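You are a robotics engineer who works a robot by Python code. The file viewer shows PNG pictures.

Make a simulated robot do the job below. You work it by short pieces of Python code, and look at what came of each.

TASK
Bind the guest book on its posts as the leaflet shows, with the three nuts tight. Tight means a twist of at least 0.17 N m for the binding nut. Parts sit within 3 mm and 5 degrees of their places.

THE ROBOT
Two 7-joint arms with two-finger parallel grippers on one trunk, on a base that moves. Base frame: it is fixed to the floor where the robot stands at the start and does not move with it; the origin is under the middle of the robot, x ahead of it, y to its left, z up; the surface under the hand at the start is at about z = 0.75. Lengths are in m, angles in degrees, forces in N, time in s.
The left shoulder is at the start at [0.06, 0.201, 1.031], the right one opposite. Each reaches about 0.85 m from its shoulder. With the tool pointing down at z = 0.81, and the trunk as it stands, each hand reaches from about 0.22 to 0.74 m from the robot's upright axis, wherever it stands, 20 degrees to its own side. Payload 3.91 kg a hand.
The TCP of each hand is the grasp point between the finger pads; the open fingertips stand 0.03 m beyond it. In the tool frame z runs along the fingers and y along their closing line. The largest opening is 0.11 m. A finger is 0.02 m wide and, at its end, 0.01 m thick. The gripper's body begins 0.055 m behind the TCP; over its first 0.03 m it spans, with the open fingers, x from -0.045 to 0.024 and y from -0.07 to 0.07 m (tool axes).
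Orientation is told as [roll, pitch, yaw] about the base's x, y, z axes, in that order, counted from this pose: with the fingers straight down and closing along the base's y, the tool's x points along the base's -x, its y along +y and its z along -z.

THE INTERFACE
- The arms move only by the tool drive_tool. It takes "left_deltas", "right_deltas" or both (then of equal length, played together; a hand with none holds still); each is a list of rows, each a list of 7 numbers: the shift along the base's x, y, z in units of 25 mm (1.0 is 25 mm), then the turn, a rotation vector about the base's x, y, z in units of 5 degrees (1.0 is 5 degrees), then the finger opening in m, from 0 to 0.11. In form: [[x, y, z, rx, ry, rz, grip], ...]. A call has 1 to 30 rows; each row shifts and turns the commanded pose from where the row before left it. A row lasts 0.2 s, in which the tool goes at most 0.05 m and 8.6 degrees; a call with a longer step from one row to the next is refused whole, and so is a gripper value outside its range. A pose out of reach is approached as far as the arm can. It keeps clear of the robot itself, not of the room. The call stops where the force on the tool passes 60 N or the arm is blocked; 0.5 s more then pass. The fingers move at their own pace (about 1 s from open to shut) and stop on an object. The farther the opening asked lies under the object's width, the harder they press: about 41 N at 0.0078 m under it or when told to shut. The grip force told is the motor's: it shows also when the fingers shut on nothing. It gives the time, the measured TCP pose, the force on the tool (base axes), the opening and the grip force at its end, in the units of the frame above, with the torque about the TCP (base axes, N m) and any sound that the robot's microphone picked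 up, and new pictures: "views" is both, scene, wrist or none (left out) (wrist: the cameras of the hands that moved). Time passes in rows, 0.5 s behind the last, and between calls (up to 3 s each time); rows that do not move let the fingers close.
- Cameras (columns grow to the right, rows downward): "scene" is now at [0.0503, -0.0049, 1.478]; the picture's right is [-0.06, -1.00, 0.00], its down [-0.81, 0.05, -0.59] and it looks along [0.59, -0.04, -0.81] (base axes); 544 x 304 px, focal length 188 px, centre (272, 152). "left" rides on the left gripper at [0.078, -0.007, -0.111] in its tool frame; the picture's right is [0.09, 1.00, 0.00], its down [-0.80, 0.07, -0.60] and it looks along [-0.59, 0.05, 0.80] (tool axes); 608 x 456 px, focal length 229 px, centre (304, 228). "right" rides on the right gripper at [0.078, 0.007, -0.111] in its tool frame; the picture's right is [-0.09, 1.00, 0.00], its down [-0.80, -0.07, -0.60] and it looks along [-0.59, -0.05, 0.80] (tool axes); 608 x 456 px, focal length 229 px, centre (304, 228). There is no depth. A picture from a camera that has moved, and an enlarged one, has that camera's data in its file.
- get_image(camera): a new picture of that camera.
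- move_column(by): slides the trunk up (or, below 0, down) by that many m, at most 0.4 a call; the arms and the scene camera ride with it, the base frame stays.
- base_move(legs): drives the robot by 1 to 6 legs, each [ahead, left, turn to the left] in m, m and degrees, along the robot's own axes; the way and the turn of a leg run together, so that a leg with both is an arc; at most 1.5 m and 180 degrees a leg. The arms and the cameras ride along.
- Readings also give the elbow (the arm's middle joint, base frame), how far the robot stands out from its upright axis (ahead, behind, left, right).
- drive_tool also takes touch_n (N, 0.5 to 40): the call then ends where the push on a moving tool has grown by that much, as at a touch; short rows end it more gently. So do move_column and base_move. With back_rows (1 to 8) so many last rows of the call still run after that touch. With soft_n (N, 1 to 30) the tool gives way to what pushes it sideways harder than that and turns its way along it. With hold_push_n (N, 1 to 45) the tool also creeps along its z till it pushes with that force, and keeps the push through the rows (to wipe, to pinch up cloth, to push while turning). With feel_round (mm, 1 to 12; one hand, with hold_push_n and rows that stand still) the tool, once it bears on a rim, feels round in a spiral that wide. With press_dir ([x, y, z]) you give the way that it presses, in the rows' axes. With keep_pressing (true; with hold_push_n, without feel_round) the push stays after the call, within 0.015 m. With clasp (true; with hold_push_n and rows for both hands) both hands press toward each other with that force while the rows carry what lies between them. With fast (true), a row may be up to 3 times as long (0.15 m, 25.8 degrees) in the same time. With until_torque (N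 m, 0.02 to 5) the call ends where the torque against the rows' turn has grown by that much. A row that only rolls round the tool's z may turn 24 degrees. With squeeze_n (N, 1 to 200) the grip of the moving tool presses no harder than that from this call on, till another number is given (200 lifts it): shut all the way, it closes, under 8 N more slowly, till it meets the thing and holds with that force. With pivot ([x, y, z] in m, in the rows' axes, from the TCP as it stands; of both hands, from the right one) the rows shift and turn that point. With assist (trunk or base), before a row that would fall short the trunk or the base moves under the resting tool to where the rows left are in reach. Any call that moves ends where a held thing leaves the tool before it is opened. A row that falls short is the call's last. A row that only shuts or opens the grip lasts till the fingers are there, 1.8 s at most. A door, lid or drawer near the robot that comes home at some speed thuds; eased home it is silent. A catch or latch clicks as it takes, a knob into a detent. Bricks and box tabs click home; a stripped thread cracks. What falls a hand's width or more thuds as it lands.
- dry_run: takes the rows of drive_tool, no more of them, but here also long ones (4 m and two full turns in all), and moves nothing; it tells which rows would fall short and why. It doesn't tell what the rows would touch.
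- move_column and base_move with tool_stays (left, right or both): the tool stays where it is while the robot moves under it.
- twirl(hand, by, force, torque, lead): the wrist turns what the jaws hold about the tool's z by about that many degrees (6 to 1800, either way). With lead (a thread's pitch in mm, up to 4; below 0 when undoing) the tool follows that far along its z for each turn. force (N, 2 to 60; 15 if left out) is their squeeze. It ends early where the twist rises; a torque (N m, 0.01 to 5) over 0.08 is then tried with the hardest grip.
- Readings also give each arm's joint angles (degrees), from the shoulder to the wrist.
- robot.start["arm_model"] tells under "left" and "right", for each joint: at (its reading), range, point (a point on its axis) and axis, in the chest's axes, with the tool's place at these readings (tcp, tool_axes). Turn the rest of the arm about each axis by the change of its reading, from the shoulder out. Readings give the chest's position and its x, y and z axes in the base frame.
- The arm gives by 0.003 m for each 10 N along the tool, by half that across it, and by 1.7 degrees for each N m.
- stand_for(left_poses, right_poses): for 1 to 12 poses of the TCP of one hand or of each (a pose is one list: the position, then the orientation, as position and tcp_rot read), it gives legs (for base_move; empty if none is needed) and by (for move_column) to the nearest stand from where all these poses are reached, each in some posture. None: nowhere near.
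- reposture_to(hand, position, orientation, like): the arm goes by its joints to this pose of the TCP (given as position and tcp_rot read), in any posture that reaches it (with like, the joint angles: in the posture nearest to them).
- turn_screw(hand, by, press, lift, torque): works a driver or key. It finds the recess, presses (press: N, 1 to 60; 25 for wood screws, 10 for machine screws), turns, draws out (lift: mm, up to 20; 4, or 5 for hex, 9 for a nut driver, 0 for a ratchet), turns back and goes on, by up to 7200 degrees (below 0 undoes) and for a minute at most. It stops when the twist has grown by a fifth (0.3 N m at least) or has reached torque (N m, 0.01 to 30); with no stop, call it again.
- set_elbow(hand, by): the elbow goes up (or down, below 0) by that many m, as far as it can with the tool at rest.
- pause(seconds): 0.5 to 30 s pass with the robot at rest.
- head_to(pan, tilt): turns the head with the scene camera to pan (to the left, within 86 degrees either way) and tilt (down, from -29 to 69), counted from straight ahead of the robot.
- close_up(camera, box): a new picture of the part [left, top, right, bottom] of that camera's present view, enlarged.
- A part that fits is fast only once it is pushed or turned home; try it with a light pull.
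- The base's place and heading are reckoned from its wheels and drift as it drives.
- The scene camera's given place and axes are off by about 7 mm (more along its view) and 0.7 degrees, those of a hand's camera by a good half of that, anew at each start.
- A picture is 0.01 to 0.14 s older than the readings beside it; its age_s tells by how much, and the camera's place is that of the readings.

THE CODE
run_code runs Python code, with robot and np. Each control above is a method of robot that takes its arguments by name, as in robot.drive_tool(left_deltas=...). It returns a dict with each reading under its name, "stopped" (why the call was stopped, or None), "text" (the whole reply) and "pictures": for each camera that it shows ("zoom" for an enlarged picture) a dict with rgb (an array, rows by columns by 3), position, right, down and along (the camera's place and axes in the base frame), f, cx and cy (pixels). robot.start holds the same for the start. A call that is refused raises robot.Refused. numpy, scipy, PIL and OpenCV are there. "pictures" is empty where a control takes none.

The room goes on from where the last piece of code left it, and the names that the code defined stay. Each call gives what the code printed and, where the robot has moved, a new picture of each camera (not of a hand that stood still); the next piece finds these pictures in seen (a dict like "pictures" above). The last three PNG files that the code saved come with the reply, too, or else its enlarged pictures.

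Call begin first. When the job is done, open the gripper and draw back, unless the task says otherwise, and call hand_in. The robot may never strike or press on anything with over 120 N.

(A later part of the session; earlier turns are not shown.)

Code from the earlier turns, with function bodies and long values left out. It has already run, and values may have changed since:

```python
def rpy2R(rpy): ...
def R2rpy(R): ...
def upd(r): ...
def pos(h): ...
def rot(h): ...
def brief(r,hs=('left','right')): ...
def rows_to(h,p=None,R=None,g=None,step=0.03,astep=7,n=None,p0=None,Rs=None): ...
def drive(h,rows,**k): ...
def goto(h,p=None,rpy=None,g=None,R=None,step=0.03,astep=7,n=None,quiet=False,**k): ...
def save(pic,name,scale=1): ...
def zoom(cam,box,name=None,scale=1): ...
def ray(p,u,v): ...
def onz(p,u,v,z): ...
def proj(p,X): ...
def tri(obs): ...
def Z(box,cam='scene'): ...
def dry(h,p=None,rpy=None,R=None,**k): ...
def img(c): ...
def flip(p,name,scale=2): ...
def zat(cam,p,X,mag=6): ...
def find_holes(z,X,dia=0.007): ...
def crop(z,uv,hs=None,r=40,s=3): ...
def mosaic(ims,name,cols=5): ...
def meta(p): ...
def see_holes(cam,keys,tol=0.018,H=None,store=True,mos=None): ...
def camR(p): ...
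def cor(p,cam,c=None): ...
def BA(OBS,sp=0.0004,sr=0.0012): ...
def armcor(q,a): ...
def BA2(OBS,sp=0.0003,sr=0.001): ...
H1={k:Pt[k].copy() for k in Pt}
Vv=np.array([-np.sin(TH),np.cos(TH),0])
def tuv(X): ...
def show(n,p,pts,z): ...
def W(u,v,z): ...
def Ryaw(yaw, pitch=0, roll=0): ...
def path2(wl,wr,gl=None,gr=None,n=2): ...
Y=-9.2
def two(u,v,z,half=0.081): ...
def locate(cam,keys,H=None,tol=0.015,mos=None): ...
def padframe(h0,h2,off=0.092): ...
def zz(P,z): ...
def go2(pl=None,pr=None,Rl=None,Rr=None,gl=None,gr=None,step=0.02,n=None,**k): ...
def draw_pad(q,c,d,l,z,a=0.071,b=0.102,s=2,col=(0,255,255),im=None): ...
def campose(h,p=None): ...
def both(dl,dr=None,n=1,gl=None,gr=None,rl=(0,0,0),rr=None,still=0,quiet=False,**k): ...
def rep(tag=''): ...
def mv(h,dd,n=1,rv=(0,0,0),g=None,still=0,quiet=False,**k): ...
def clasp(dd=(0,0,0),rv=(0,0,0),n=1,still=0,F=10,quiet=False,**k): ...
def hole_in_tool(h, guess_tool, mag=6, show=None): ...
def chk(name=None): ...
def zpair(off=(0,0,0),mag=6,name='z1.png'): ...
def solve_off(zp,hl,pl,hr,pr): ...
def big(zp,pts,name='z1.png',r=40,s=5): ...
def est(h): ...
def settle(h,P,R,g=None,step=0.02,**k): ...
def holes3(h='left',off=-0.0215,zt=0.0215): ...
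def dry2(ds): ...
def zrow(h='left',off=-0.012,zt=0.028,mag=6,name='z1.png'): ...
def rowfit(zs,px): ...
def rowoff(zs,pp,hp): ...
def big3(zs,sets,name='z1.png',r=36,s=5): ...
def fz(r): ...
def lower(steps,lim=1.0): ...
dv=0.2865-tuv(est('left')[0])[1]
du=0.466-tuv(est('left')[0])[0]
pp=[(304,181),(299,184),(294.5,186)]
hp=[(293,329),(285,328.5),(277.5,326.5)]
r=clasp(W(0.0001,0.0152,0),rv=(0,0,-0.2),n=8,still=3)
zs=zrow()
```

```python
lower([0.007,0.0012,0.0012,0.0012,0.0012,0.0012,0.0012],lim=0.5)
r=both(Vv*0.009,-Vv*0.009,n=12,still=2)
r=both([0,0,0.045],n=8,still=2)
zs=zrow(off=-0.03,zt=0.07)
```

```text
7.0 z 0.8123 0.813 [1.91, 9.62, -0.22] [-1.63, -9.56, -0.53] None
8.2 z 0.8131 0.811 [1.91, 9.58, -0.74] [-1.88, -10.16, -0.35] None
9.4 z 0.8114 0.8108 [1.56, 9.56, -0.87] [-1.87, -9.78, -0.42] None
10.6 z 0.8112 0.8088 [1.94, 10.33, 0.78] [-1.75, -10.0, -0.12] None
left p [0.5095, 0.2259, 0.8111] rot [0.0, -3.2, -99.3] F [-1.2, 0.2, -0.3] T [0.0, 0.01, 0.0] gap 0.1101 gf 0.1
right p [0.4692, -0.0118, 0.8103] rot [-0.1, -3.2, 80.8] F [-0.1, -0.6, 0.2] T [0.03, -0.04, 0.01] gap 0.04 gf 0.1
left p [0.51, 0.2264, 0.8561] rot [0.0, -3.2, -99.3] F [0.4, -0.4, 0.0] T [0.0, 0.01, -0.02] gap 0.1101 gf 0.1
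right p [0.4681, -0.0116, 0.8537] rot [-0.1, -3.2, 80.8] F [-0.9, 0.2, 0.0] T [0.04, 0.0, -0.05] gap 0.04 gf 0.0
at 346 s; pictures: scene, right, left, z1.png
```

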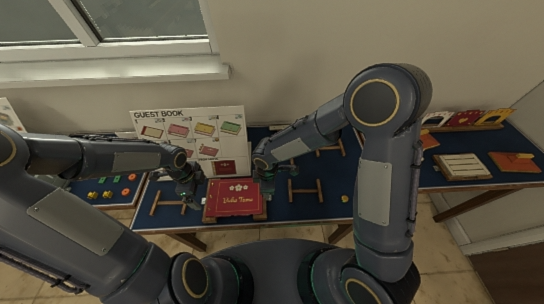

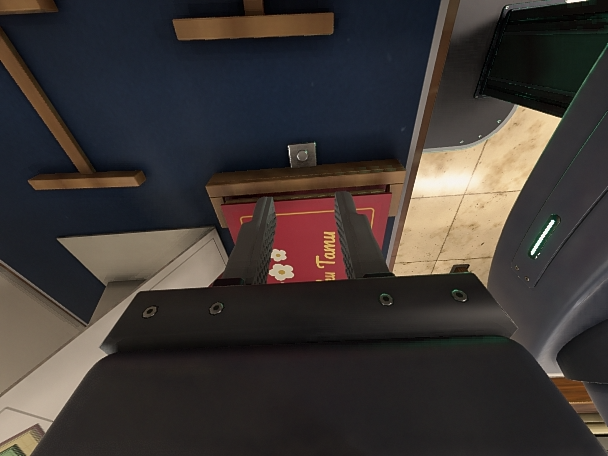

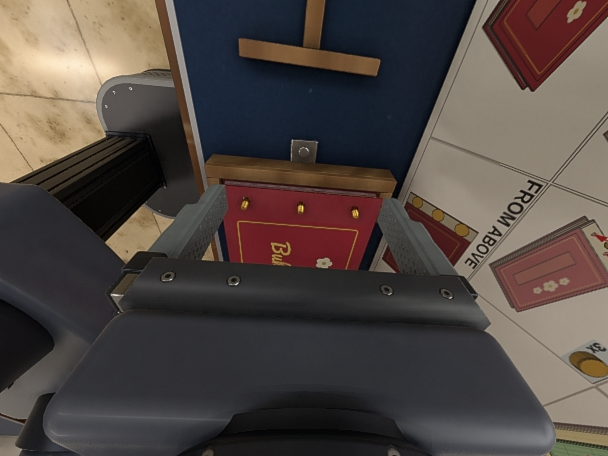

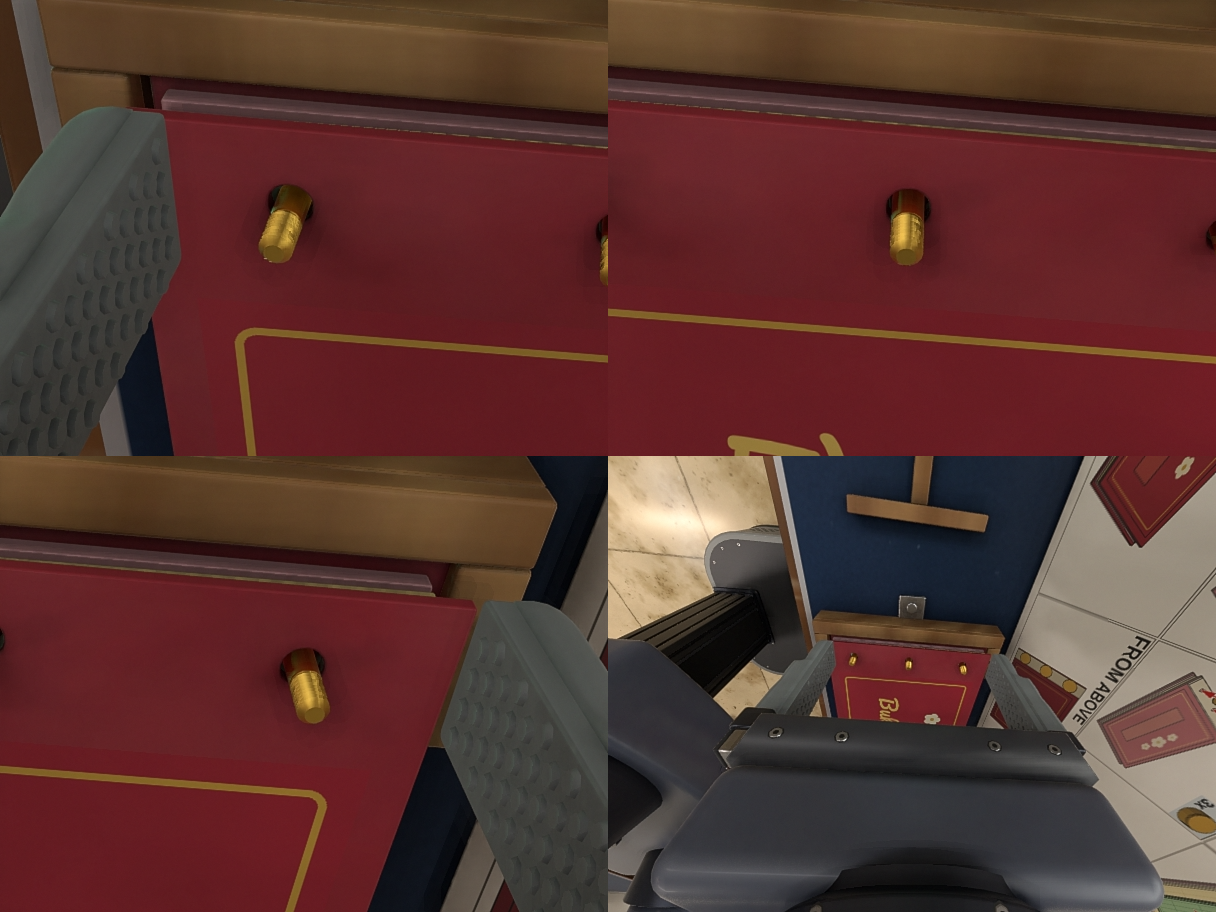

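```python
goto('left',W(0.42,0.40,0.92),R=Ryaw(Y-90,0))
goto('right',W(0.60,-0.04,0.90),R=Ryaw(82.76,0,-9),g=0.044)
r=upd(robot.base_move(legs=[[0.06,-0.02,0]])); print(r['robot x, y, heading'],r['stopped']); brief(r)
Hs={k:zz(H1[k],0.768) for k in('s0','s1','s2')}
r=dry('right',W(0.8375,-0.04,0.79),R=Ryaw(82.76,0,-9))
r=goto('right',W(0.79,-0.04,0.87),R=Ryaw(82.76,0,-9)); print(r['right_joint angles']); upd(robot.pause(seconds=0.5))
for cam in ('right','scene'):
    L,o=locate(cam,list(Hs),H=Hs,tol=0.03 if cam=='scene' else 0.02)
    print(cam,{k:np.round(tuv(L[k]-Hs[k])[:2]*1000,1) for k in L})
save(zoom('scene',[200,80,340,160]),'z1.png',2)
```

```text
left p [0.4763, 0.3319, 0.9191] rot [0.0, -0.1, -99.5] F [0.3, 0.1, 0.1] T [-0.03, -0.01, 0.04] gap 0.1101 gf 0.1
right p [0.5868, -0.1367, 0.9015] rot [-8.8, 0.1, 82.4] F [0.3, -1.2, 0.0] T [0.01, -0.03, 0.02] gap 0.0438 gf 0.2
[0.1684, -0.0014, -8.7] None
left p [0.5339, 0.302, 0.9189] rot [-0.1, 0.0, -99.6] F [-0.4, -0.6, -0.2] T [-0.02, 0.01, -0.01] gap 0.1101 gf 0.1
right p [0.6427, -0.1658, 0.9006] rot [-8.8, 0.2, 82.4] F [0.8, -0.5, 0.9] T [0.01, -0.02, -0.01] gap 0.0438 gf 0.0
every row is in reach
right p [0.7724, -0.1643, 0.8694] rot [-8.8, -0.2, 82.9] F [-0.6, 1.3, -0.1] T [-0.02, 0.0, -0.01] gap 0.0438 gf 0.0
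[-11.6, 59.3, 5.3, 65.9, -31.8, 55.0, -60.6]
right {'s0': array([-2.9,  3.5]), 's1': array([-2.8,  3.2]), 's2': array([-2.8,  3. ])}
scene {'s0': array([-2. ,  1.5]), 's2': array([-1.8,  1.6])}
at 352 s; pictures: scene, right, left, z1.png
```

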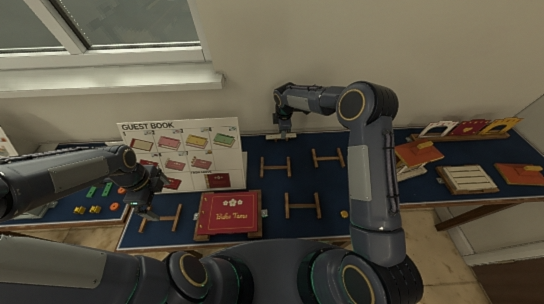

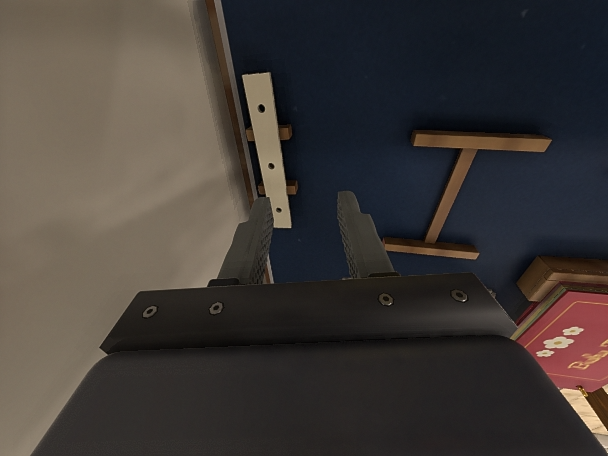

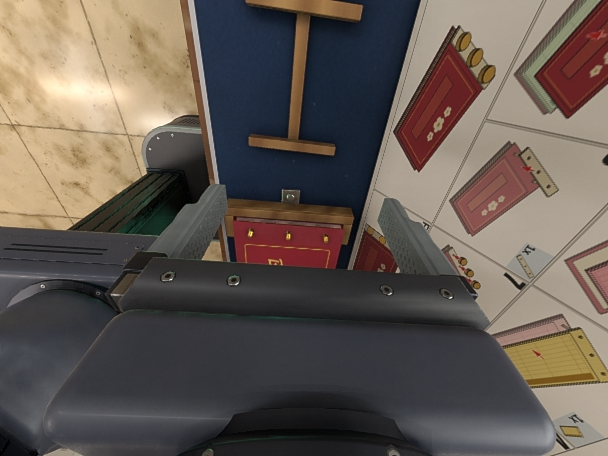

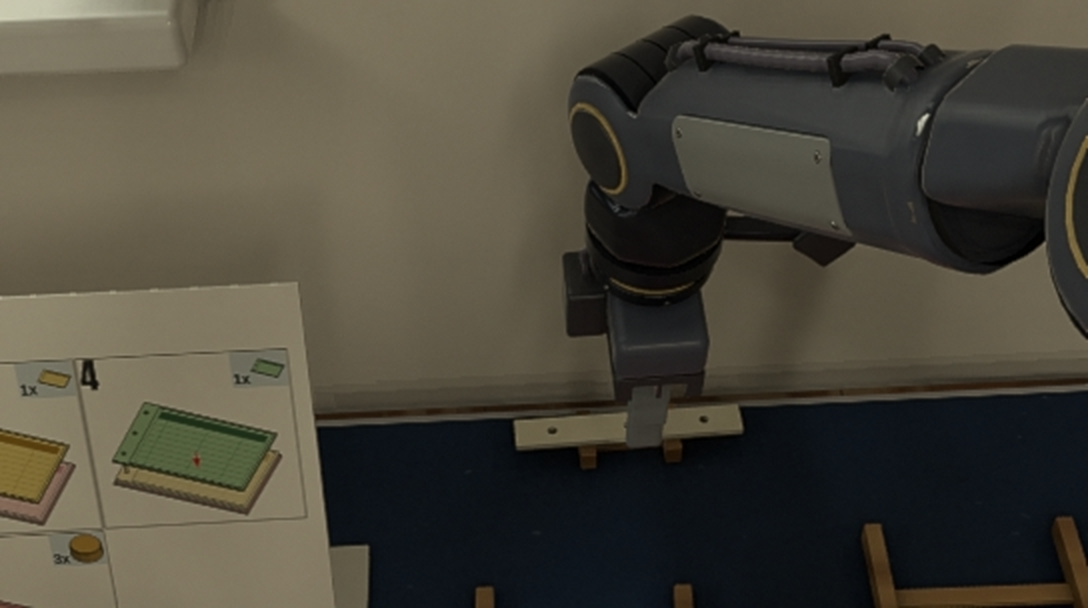

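```python
L,o=locate('right',list(Hs),H=Hs); cs=L['s1'].copy(); ds=L['s2']-L['s0']; ys=np.degrees(np.arctan2(ds[1],ds[0])); print(tuv(cs),ys,np.linalg.norm(ds))
RS=Ryaw(ys,0,-9)
PG=zz(cs,0.766)-0.0245*RS[:,2]; print(tuv(PG))
r=settle('right',PG+[0,0,0.03],RS,step=0.005,touch_n=3)
L,o=locate('right',list(Hs),H=Hs); print({k:tuv(L[k]) for k in L})
p=img('right'); P,R=campose('right',p); print({k:np.round(R.T@(L[k]-P)*1000,1) for k in L})
q=cor(p,'right'); save(q,'z1.png',2)
```

```text
[ 0.8386 -0.037   0.768 ] 82.66916880541353 0.09946667232801668
[ 0.8348 -0.0371  0.7902]
right p [0.82, -0.1718, 0.8201] rot [-9.0, 0.3, 82.9] F [0.2, 0.2, 0.5] T [0.0, 0.02, 0.01] gap 0.0438 gf 0.0
{'s0': array([ 0.8396, -0.088 ,  0.768 ]), 's1': array([ 0.838 , -0.0385,  0.768 ]), 's2': array([0.8364, 0.011 , 0.768 ])}
{'s0': array([49.1,  7.2, 51.9]), 's1': array([-0.4,  7. , 51.7]), 's2': array([-50. ,   6.9,  51.5])}
at 355 s; pictures: scene, right, z1.png
```

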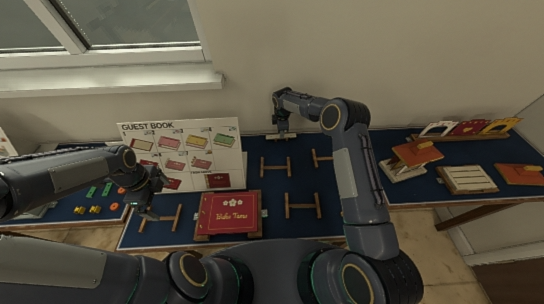

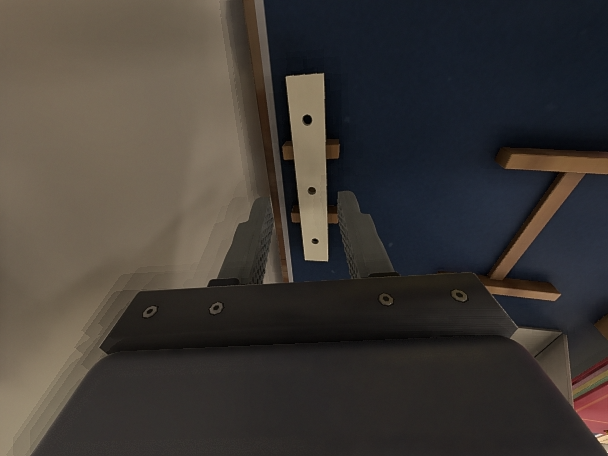

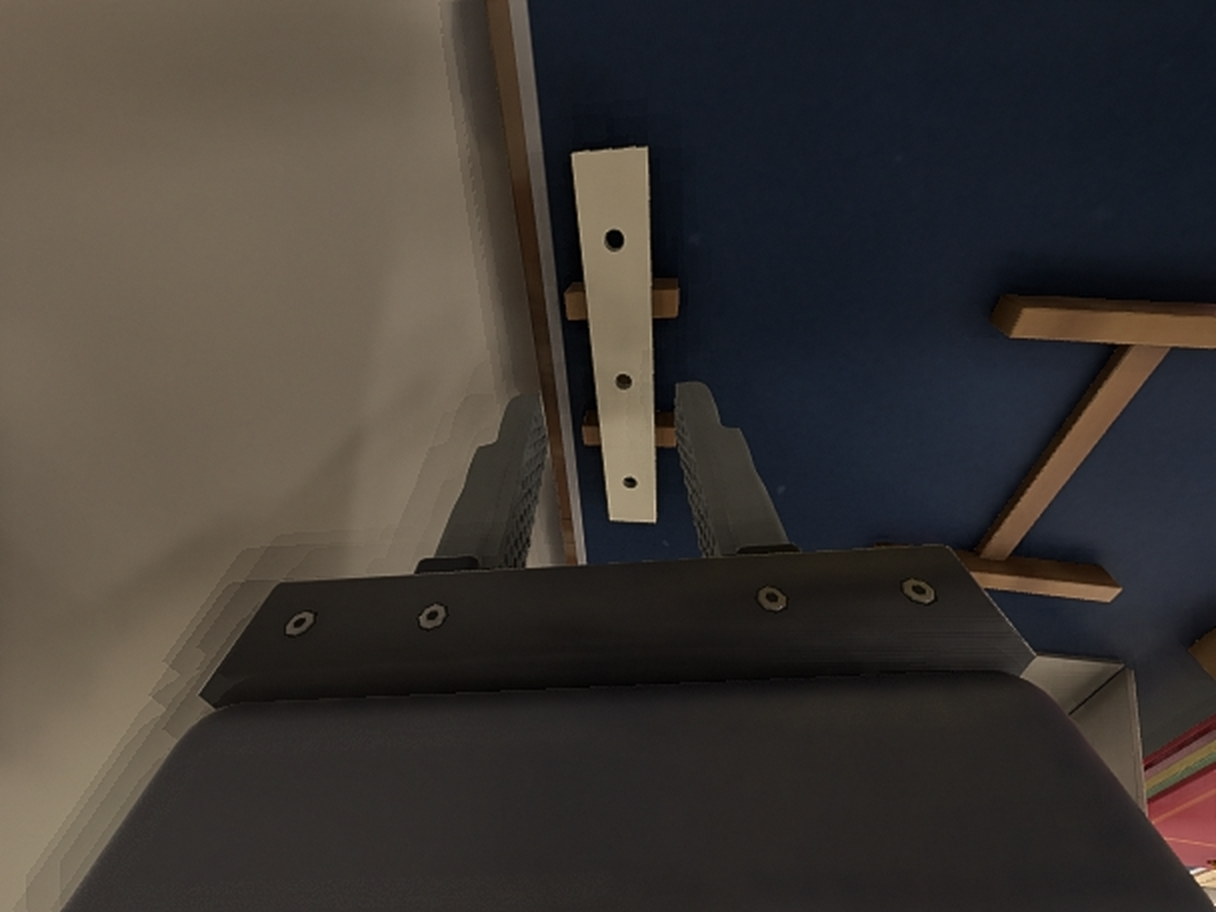

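```python
dd=RS[:,1]*0.0026+np.array([0,0,-0.030])
r=mv('right',dd,n=10,still=1,touch_n=3); assert not r['stopped']
r=mv('right',[0,0,0],g=0.0,squeeze_n=15,still=3); print(r['text'][-200:])
def intool(h,X):
    P,R=campose(h); return R.T@(np.array(X)-P)
def striphole(h='right',zt=0.0225):
    out=[]
    for x in(0.05,0,-0.05):
        n_,z=hole_in_tool(h,[x,0,zt],mag=5); out.append((n_,z))
    print([o[0] for o in out]); return out
o=striphole()
r=mv('right',[0,0,0.012],n=4,still=3)
o=striphole(); mosaic([x[1]['rgb'] for x in o],'z1.png',2)
```

```text
right p [0.8143, -0.1721, 0.7914] rot [-9.0, 0.3, 82.9] F [-0.2, -0.2, -0.2] T [0.01, 0.03, 0.01] gap 0.0438 gf 0.0
right p [0.8167, -0.1717, 0.7905] rot [-8.8, 0.3, 82.4] F [-0.4, 0.6, 0.2] T [0.01, 0.0, 0.0] gap 0.0221 gf 11.4

stands out: [0.712, 0.287, 0.458, 0.287]
chest position: [0.1715, 0.0002, 1.0319]
chest axes: [[0.988, -0.1543, -0.0021], [0.1543, 0.988, -0.0007], [0.0022, 0.0004, 1.0]]
head pan, tilt: [-3.6, 53.7]
[array([ -6.5849, -95.7749]), array([  0.3328, -16.9657]), array([ 4.9107, 36.3554])]
right p [0.8166, -0.173, 0.8034] rot [-8.8, 0.3, 82.4] F [0.2, -0.7, -1.2] T [0.01, -0.01, -0.02] gap 0.0221 gf 11.7
[array([ -6.5556, -95.73  ]), array([  0.2877, -16.97  ]), array([ 4.913 , 36.3473])]
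at 362 s; pictures: scene, right, z1.png
```

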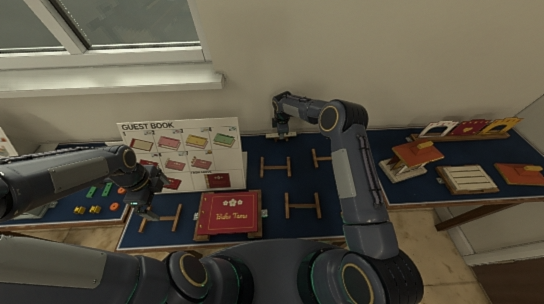

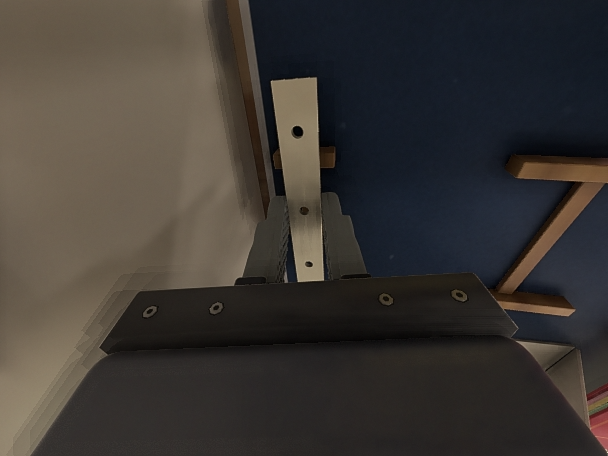

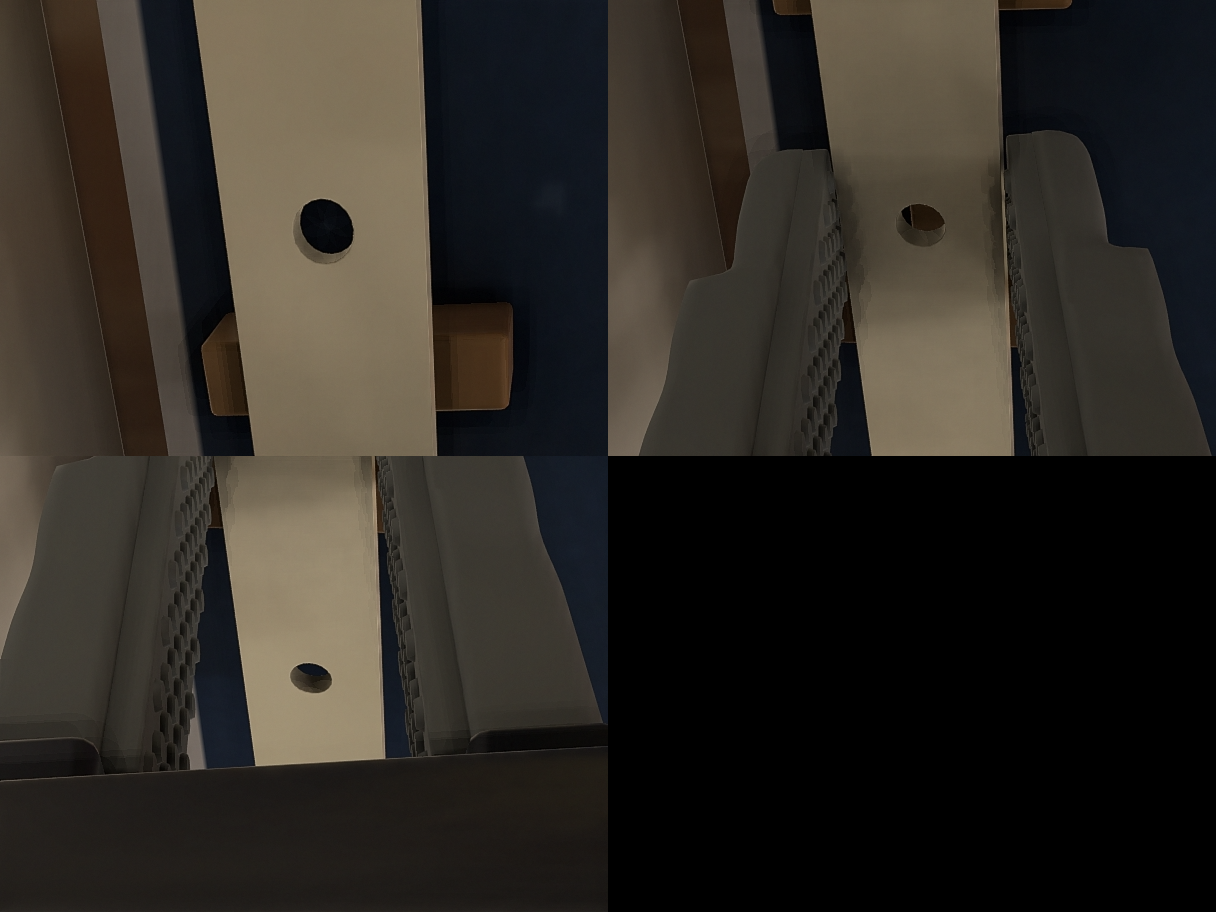

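```python
r=mv('right',W(-0.02,0,0.04),n=6,quiet=True)
r=mv('right',W(-0.20,0,0.02),n=14,quiet=True)
r=mv('right',W(-0.08,0.02,0),rv=(0,0,-91.8),n=20,still=1)
r=upd(robot.base_move(legs=[[-0.07,0.05,0]])); print(r['robot x, y, heading'],r['stopped']); brief(r)
goto('left',W(0.467,0.40,0.90),R=Ryaw(Y-90,-40))
r=goto('left',W(0.467,0.385,0.835),R=Ryaw(Y-90,-40),step=0.015); print(r['left_joint angles'])
P=est('right')[0]; print(tuv(P))
r=mv('right',W(0.467,0.243,0.845)-P,n=20,still=2)
o=striphole()
pl_=cor(img('left'),'left'); save(pl_,'z1.png',2)
```

```text
right p [0.5233, -0.1048, 0.8617] rot [-9.2, 0.2, -9.2] F [-0.5, 1.4, -1.3] T [0.0, 0.01, -0.01] gap 0.0221 gf 12.4
[0.1097, 0.0568, -8.9] None
left p [0.4722, 0.3615, 0.9193] rot [0.0, 0.0, -99.6] F [-0.6, 0.5, 0.1] T [0.02, 0.03, -0.01] gap 0.1101 gf 0.0
right p [0.4628, -0.0449, 0.8634] rot [-9.2, 0.3, -9.2] F [0.2, -0.8, -1.1] T [0.0, 0.02, -0.01] gap 0.0221 gf 12.0
left p [0.5267, 0.3199, 0.8993] rot [0.3, -40.3, -99.5] F [0.4, -0.1, 0.1] T [-0.02, 0.03, -0.02] gap 0.1101 gf 0.0
left p [0.5227, 0.3044, 0.8357] rot [-0.4, -39.8, -99.0] F [0.4, -1.1, -0.5] T [0.0, -0.03, -0.02] gap 0.1101 gf 0.1
[49.6, 34.3, 16.2, 106.2, 8.4, 52.8, -131.1]
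[0.4647 0.0296 0.8628]
right p [0.4982, 0.1651, 0.8451] rot [-9.3, 0.3, -9.2] F [-0.3, -0.5, -1.1] T [0.02, 0.03, 0.0] gap 0.0221 gf 12.0
[None, array([  0.3428, -16.9849]), array([ 5.011 , 36.3622])]
at 380 s; pictures: scene, right, left, z1.png
```

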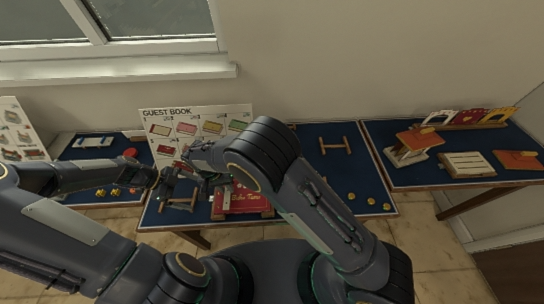

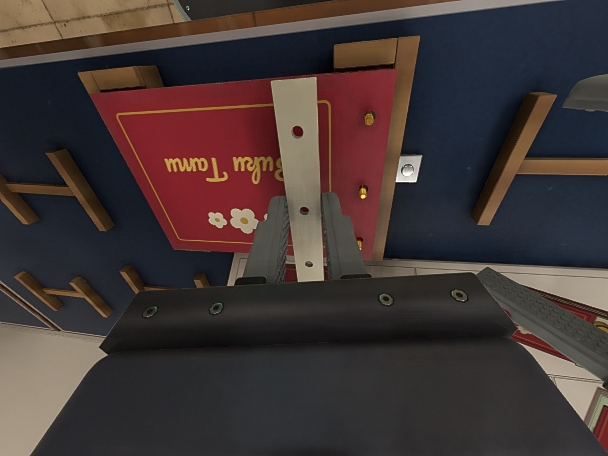

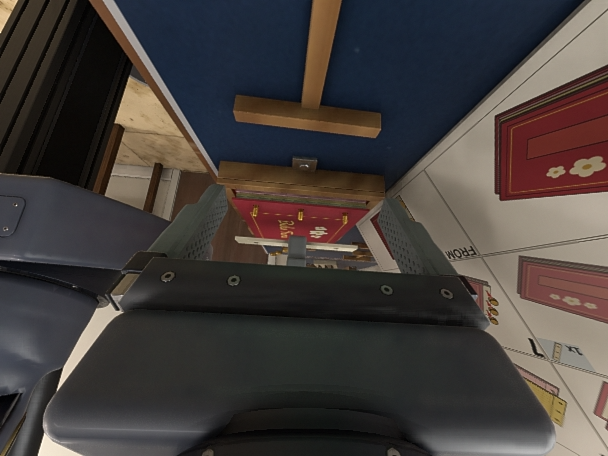

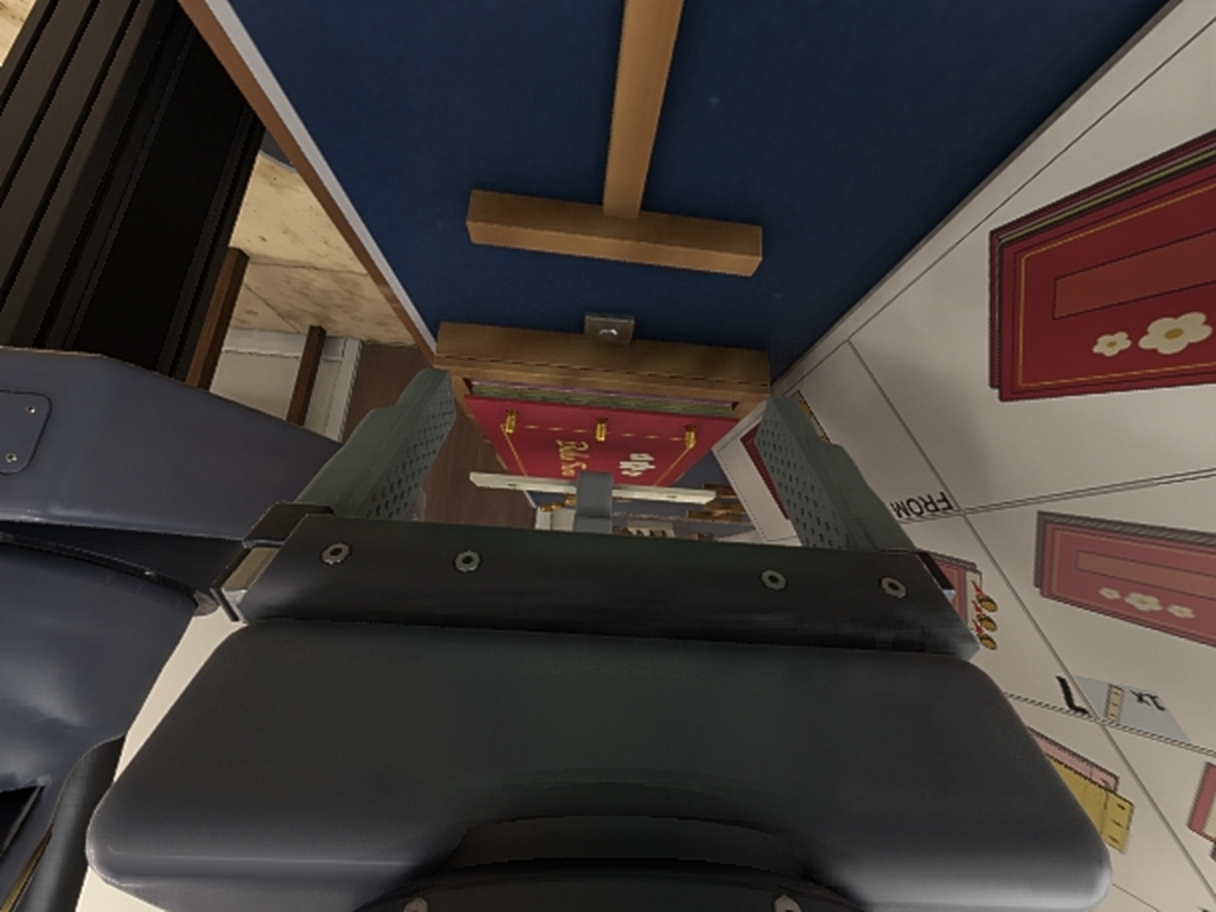

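```python
r=mv('right',W(0.002,-0.003,-0.010),n=4,still=2)
PT=[W(0.4168,0.2762,0.801),W(0.4668,0.2762,0.801),W(0.5168,0.2762,0.801)]
def twoviews(name1='z1.png',name2='z2.png',mid=W(0,-0.02,0.005)):
    pr_=cor(img('right'),'right'); pl_=cor(img('left'),'left')
    zr=[cor(zat('right',pr_,X+mid,5),'right') for X in PT]
    zl=[cor(zat('left',pl_,X+mid,6),'left') for X in (PT[0],PT[2])]
    mosaic([z['rgb'] for z in zr],name1,2); mosaic([z['rgb'] for z in zl],name2,2)
    return zr,zl
zr,zl=twoviews()
```

```text
right p [0.5009, 0.1606, 0.8349] rot [-9.2, 0.3, -9.2] F [0.8, -0.4, -0.8] T [-0.01, -0.01, 0.0] gap 0.0221 gf 11.9
at 382 s; pictures: scene, right, z1.png, z2.png
```

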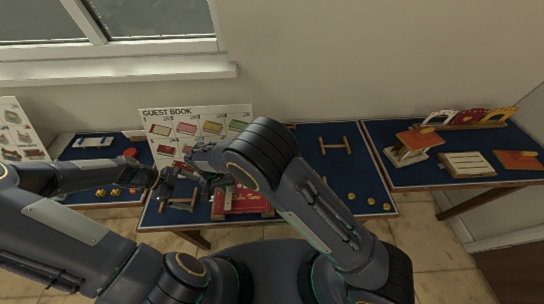

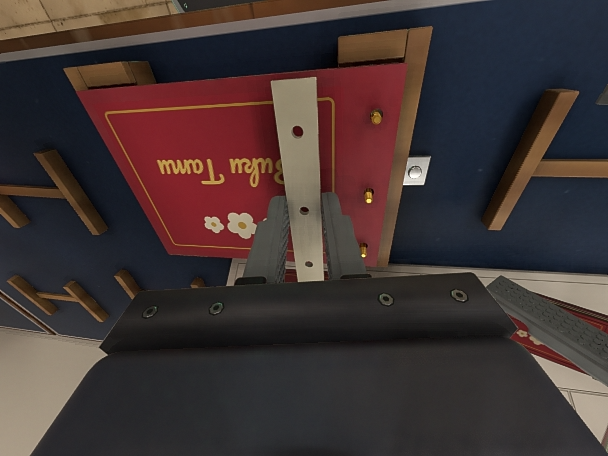

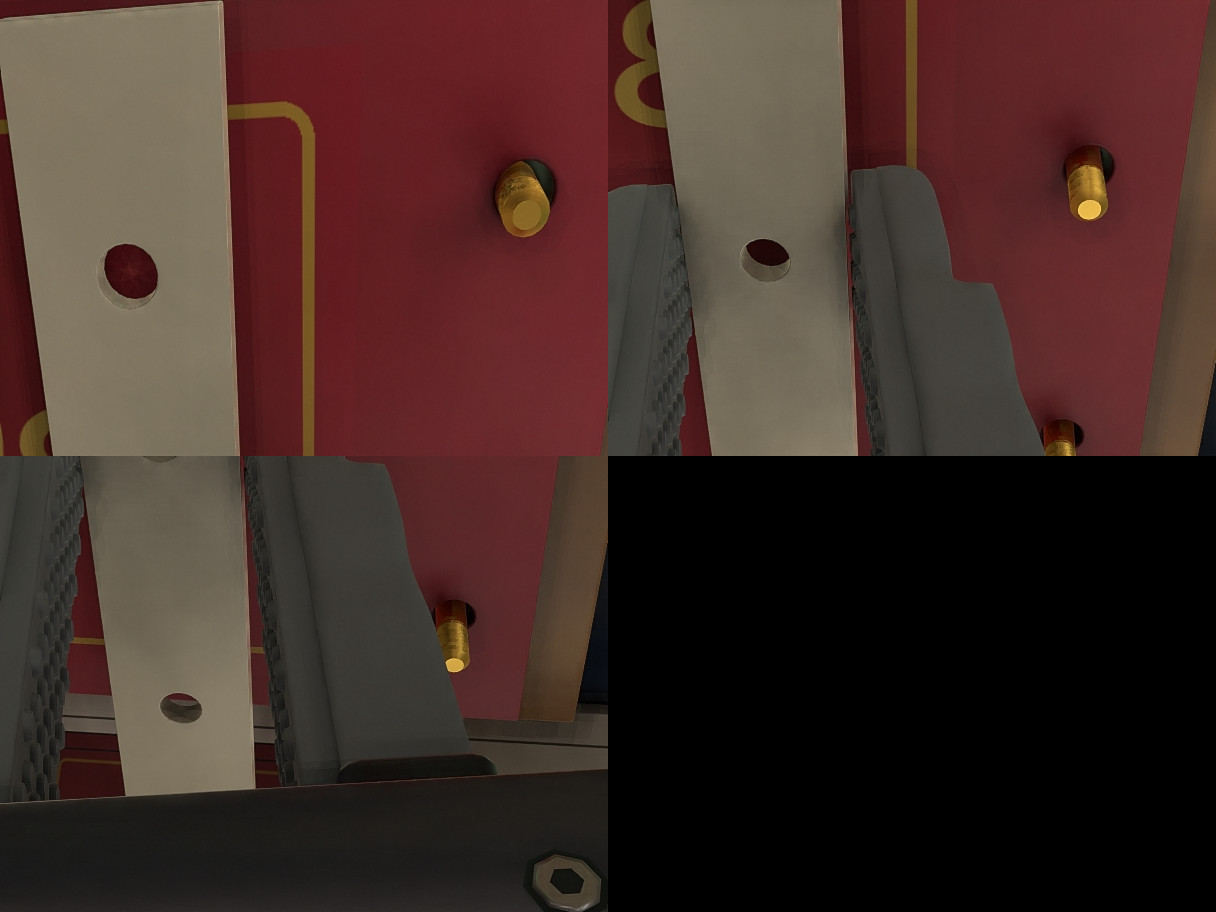

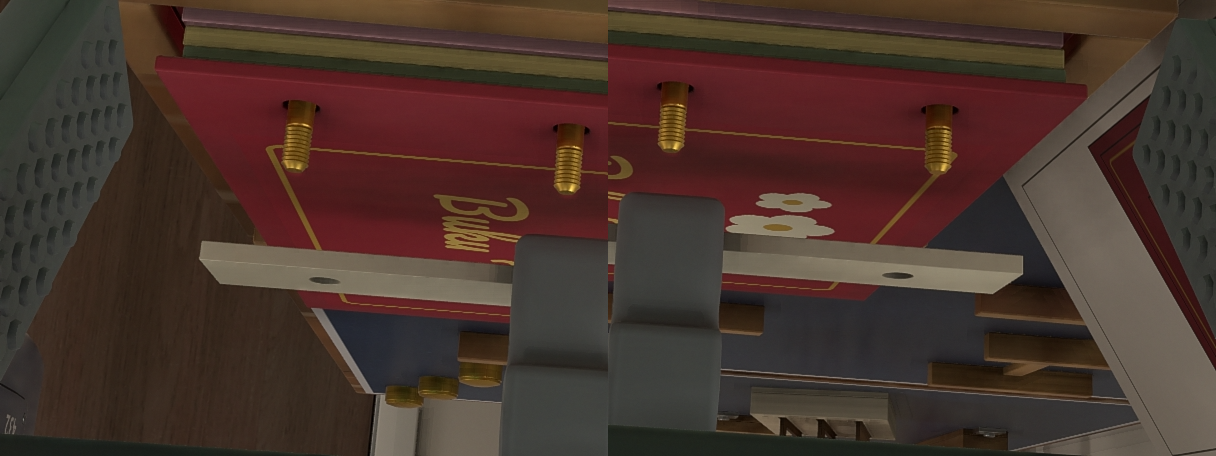

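```python
p0,e0=tri([(zr[0],525,214),(zl[0],295,170)]); h0,e1=tri([(zr[0],127.5,276),(zl[0],324,280.5)])
p2,e2=tri([(zr[2],455,209),(zl[1],329,172)]); h2,e3=tri([(zr[2],181,252),(zl[1],290,275.5)])
print(tuv(p0),tuv(h0),tuv(p2),tuv(h2),e0,e1,e2,e3)
print(tuv(p0-h0)*1000,tuv(p2-h2)*1000,np.linalg.norm(p0-p2),np.linalg.norm(h0-h2))
off,t,A,B=rowoff(zr,[(525,214),(481,209),(455,209)],[(127.5,276),(157,260),(181,252)])
```

```text
[0.4175 0.2792 0.8007] [0.4191 0.238  0.812 ] [0.5162 0.2791 0.8008] [0.5181 0.2372 0.8119] [array([ 0.7, -2.2]), array([1.1, 0.4])] [array([ 0.4, -2.5]), array([1.1, 0.5])] [array([-0.1,  1. ]), array([-0.7, -0.6])] [array([-0.1,  1.9]), array([-1. , -0.9])]
[ -1.6231  41.1564 -11.3026] [ -1.846   41.9105 -11.1087] 0.09871857869446064 0.0989449928368321
post [0.4182 0.2794 0.7985] hole [0.4199 0.2375 0.8097] off mm [ -1.75  41.89 -11.24]
post [0.4682 0.2793 0.7985] hole [0.4699 0.237  0.8097] off mm [ -1.76  42.25 -11.24]
post [0.5182 0.2793 0.7985] hole [0.5199 0.2367 0.8097] off mm [ -1.75  42.59 -11.24]
turn 0.4
at 382 s; pictures: none, as the robot has not moved
```

```python
r=mv('right',W(-0.00175,0.0421,0),rv=(0,0,0.4),n=10,still=2)
r=mv('right',W(0,0,-0.005),n=4,still=2,touch_n=2)
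zr,zl=twoviews(mid=W(0,0,0.003))
```

```text
right p [0.506, 0.2018, 0.8351] rot [-9.5, 0.3, -8.8] F [-0.1, 0.0, -0.7] T [-0.01, 0.03, 0.04] gap 0.0221 gf 11.6
right p [0.5058, 0.203, 0.8263] rot [-9.4, 0.3, -8.8] F [0.7, 0.6, -1.3] T [0.0, 0.0, 0.0] gap 0.0221 gf 12.2
at 386 s; pictures: scene, right, z1.png, z2.png
```

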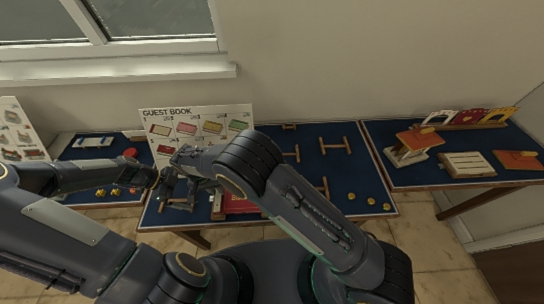

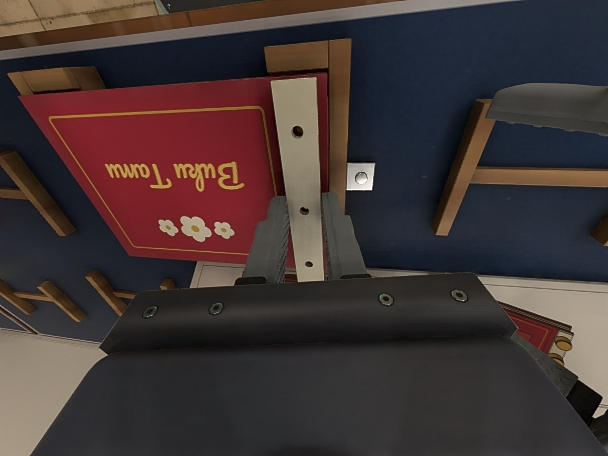

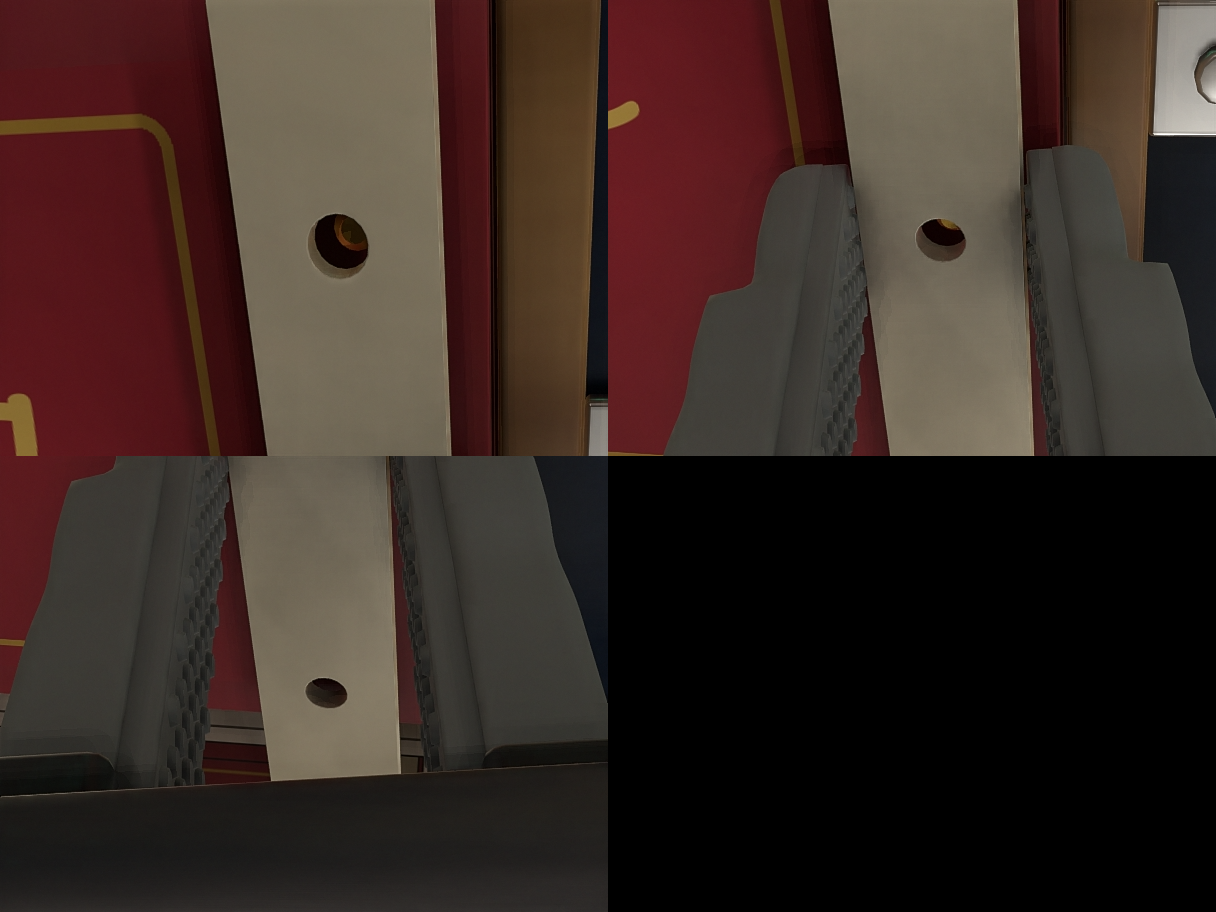

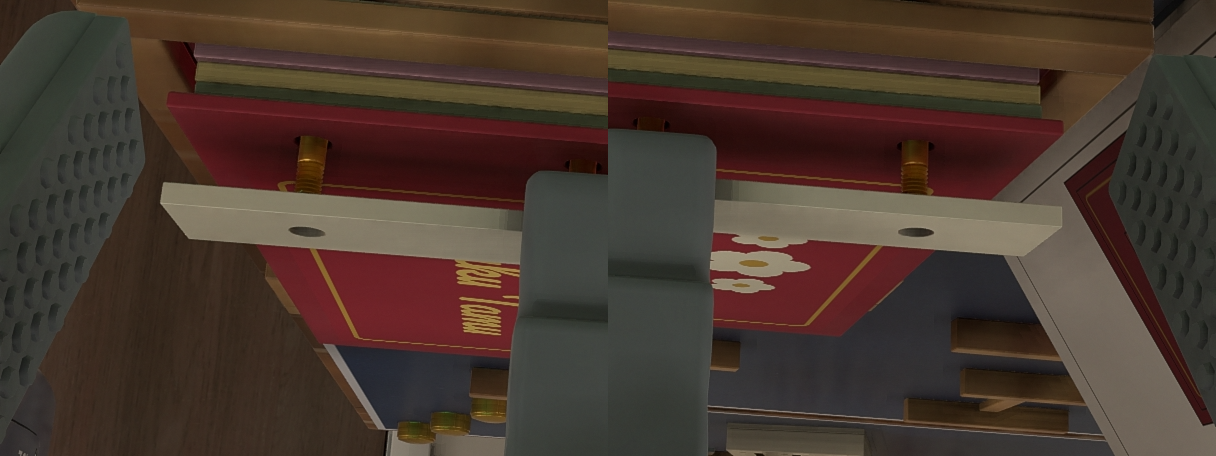

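```python
o_=tuv(onz(zr[0],352,233,0.7995)-onz(zr[0],338,246,0.7995+0.0055)); print(o_*1000)
r=mv('right',W(np.clip(o_[0],-.001,.001)*0.7,np.clip(o_[1],-.001,.001)*0.7,0),still=1)
r=mv('right',W(0,0,-0.016),n=20,touch_n=2.5)
r=upd(robot.pause(seconds=0.5)); print(r['right_mean force'])
zr,zl=twoviews(mid=W(0,0,-0.003))
```

```text
[ 0.0082  0.5347 -5.5   ]
right p [0.5065, 0.2032, 0.8277] rot [-9.4, 0.3, -8.8] F [0.6, 0.5, -1.2] T [-0.01, 0.01, 0.0] gap 0.0221 gf 11.9
right p [0.506, 0.2037, 0.8235] rot [-9.4, 0.3, -8.8] F [-0.3, -0.3, -1.2] T [-0.01, 0.01, -0.03] gap 0.0221 gf 12.2
STOPPED stopped in row 7 (right hand): the force on the tool changed by as much as was asked; the commanded pose now lies on the row's line, as far along as the tool got
[0.07, -0.09, -1.45]
at 389 s; pictures: scene, z1.png, z2.png
```

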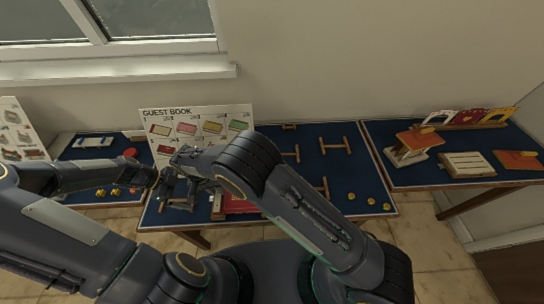

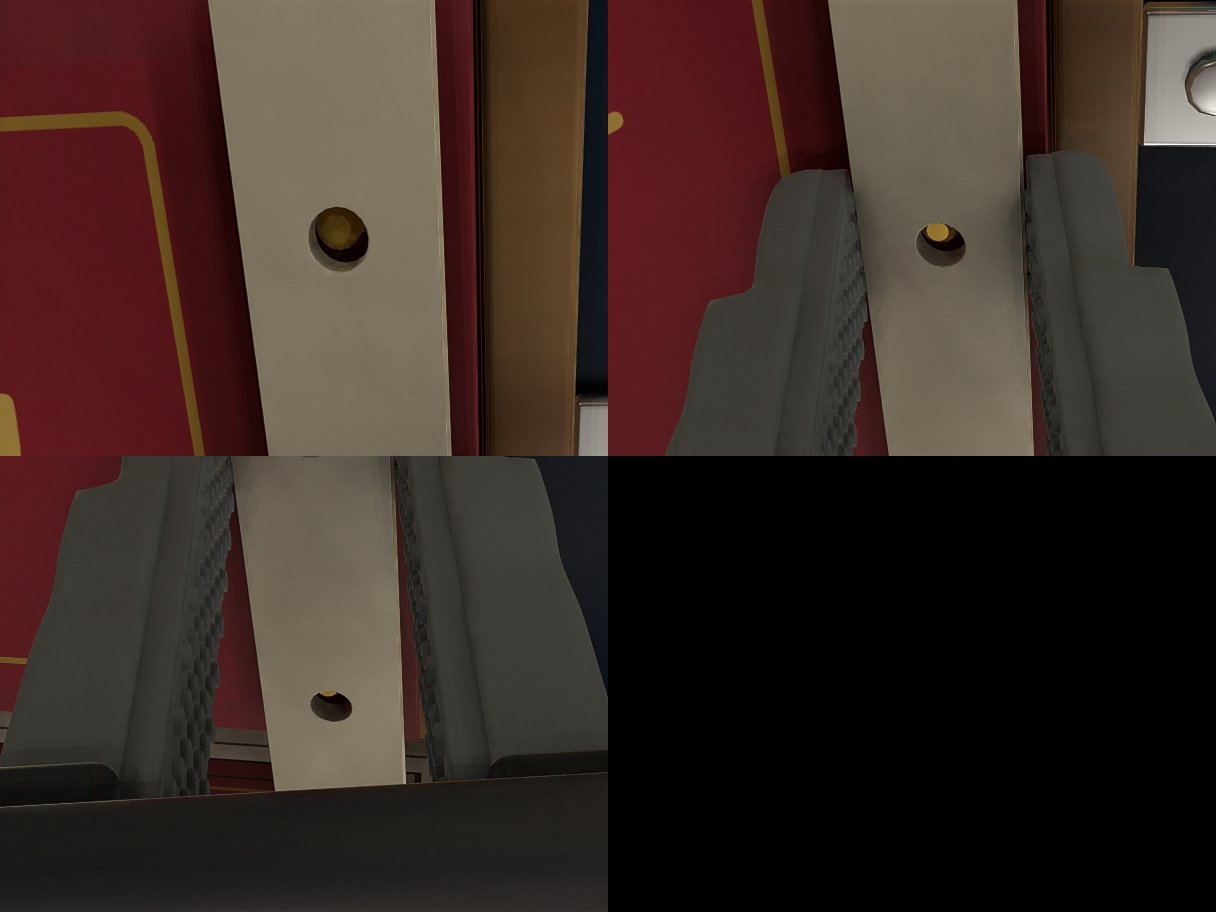

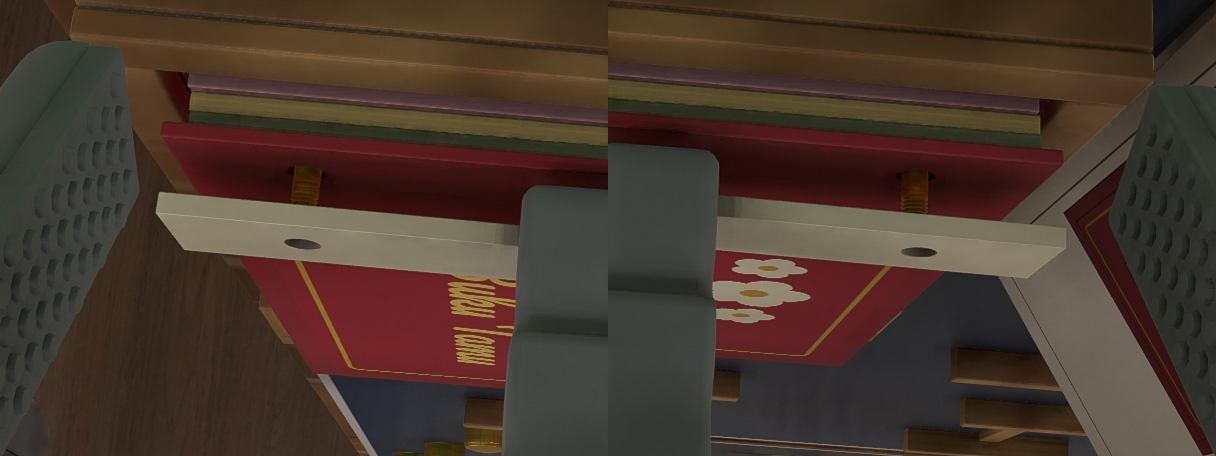

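```python
def lower1(h,steps,base,lim=1.2,dxy=(0,0,0)):
    tot=0
    for s_ in steps:
        r=mv(h,W(0,0,-s_),n=max(1,int(s_/0.001)),still=4,quiet=True); tot+=s_
        print(round(tot*1000,1),r[h+'_position'],r[h+'_mean force'],r[h+'_torque'],r['stopped'])
        if r[h+'_mean force'][2]-base>lim or r['stopped']: return False
    return True
r=mv('right',W(-0.0002,-0.0004,0),still=1,quiet=True)
lower1('right',[0.002,0.002,0.001,0.001,0.001,0.001,0.001,0.001,0.001],-1.2)
zr,zl=twoviews(mid=W(0,0,-0.006))
```

```text
2.0 [0.5049, 0.2036, 0.8238] [0.11, 0.04, -0.67] [0.02, -0.01, 0.01] None
4.0 [0.5047, 0.2046, 0.8231] [-0.07, -0.03, -1.02] [-0.01, 0.04, 0.0] None
5.0 [0.5047, 0.2046, 0.8232] [0.11, 0.03, -0.96] [-0.01, -0.01, 0.03] None
6.0 [0.5055, 0.2043, 0.8204] [-0.02, -0.07, -1.13] [-0.02, 0.01, 0.03] None
7.0 [0.506, 0.2038, 0.82] [-0.17, -0.05, -1.27] [0.0, 0.0, 0.0] None
8.0 [0.506, 0.2038, 0.8197] [0.46, 0.01, 1.36] [0.03, -0.02, 0.04] None
at 396 s; pictures: scene, right, z1.png, z2.png
```

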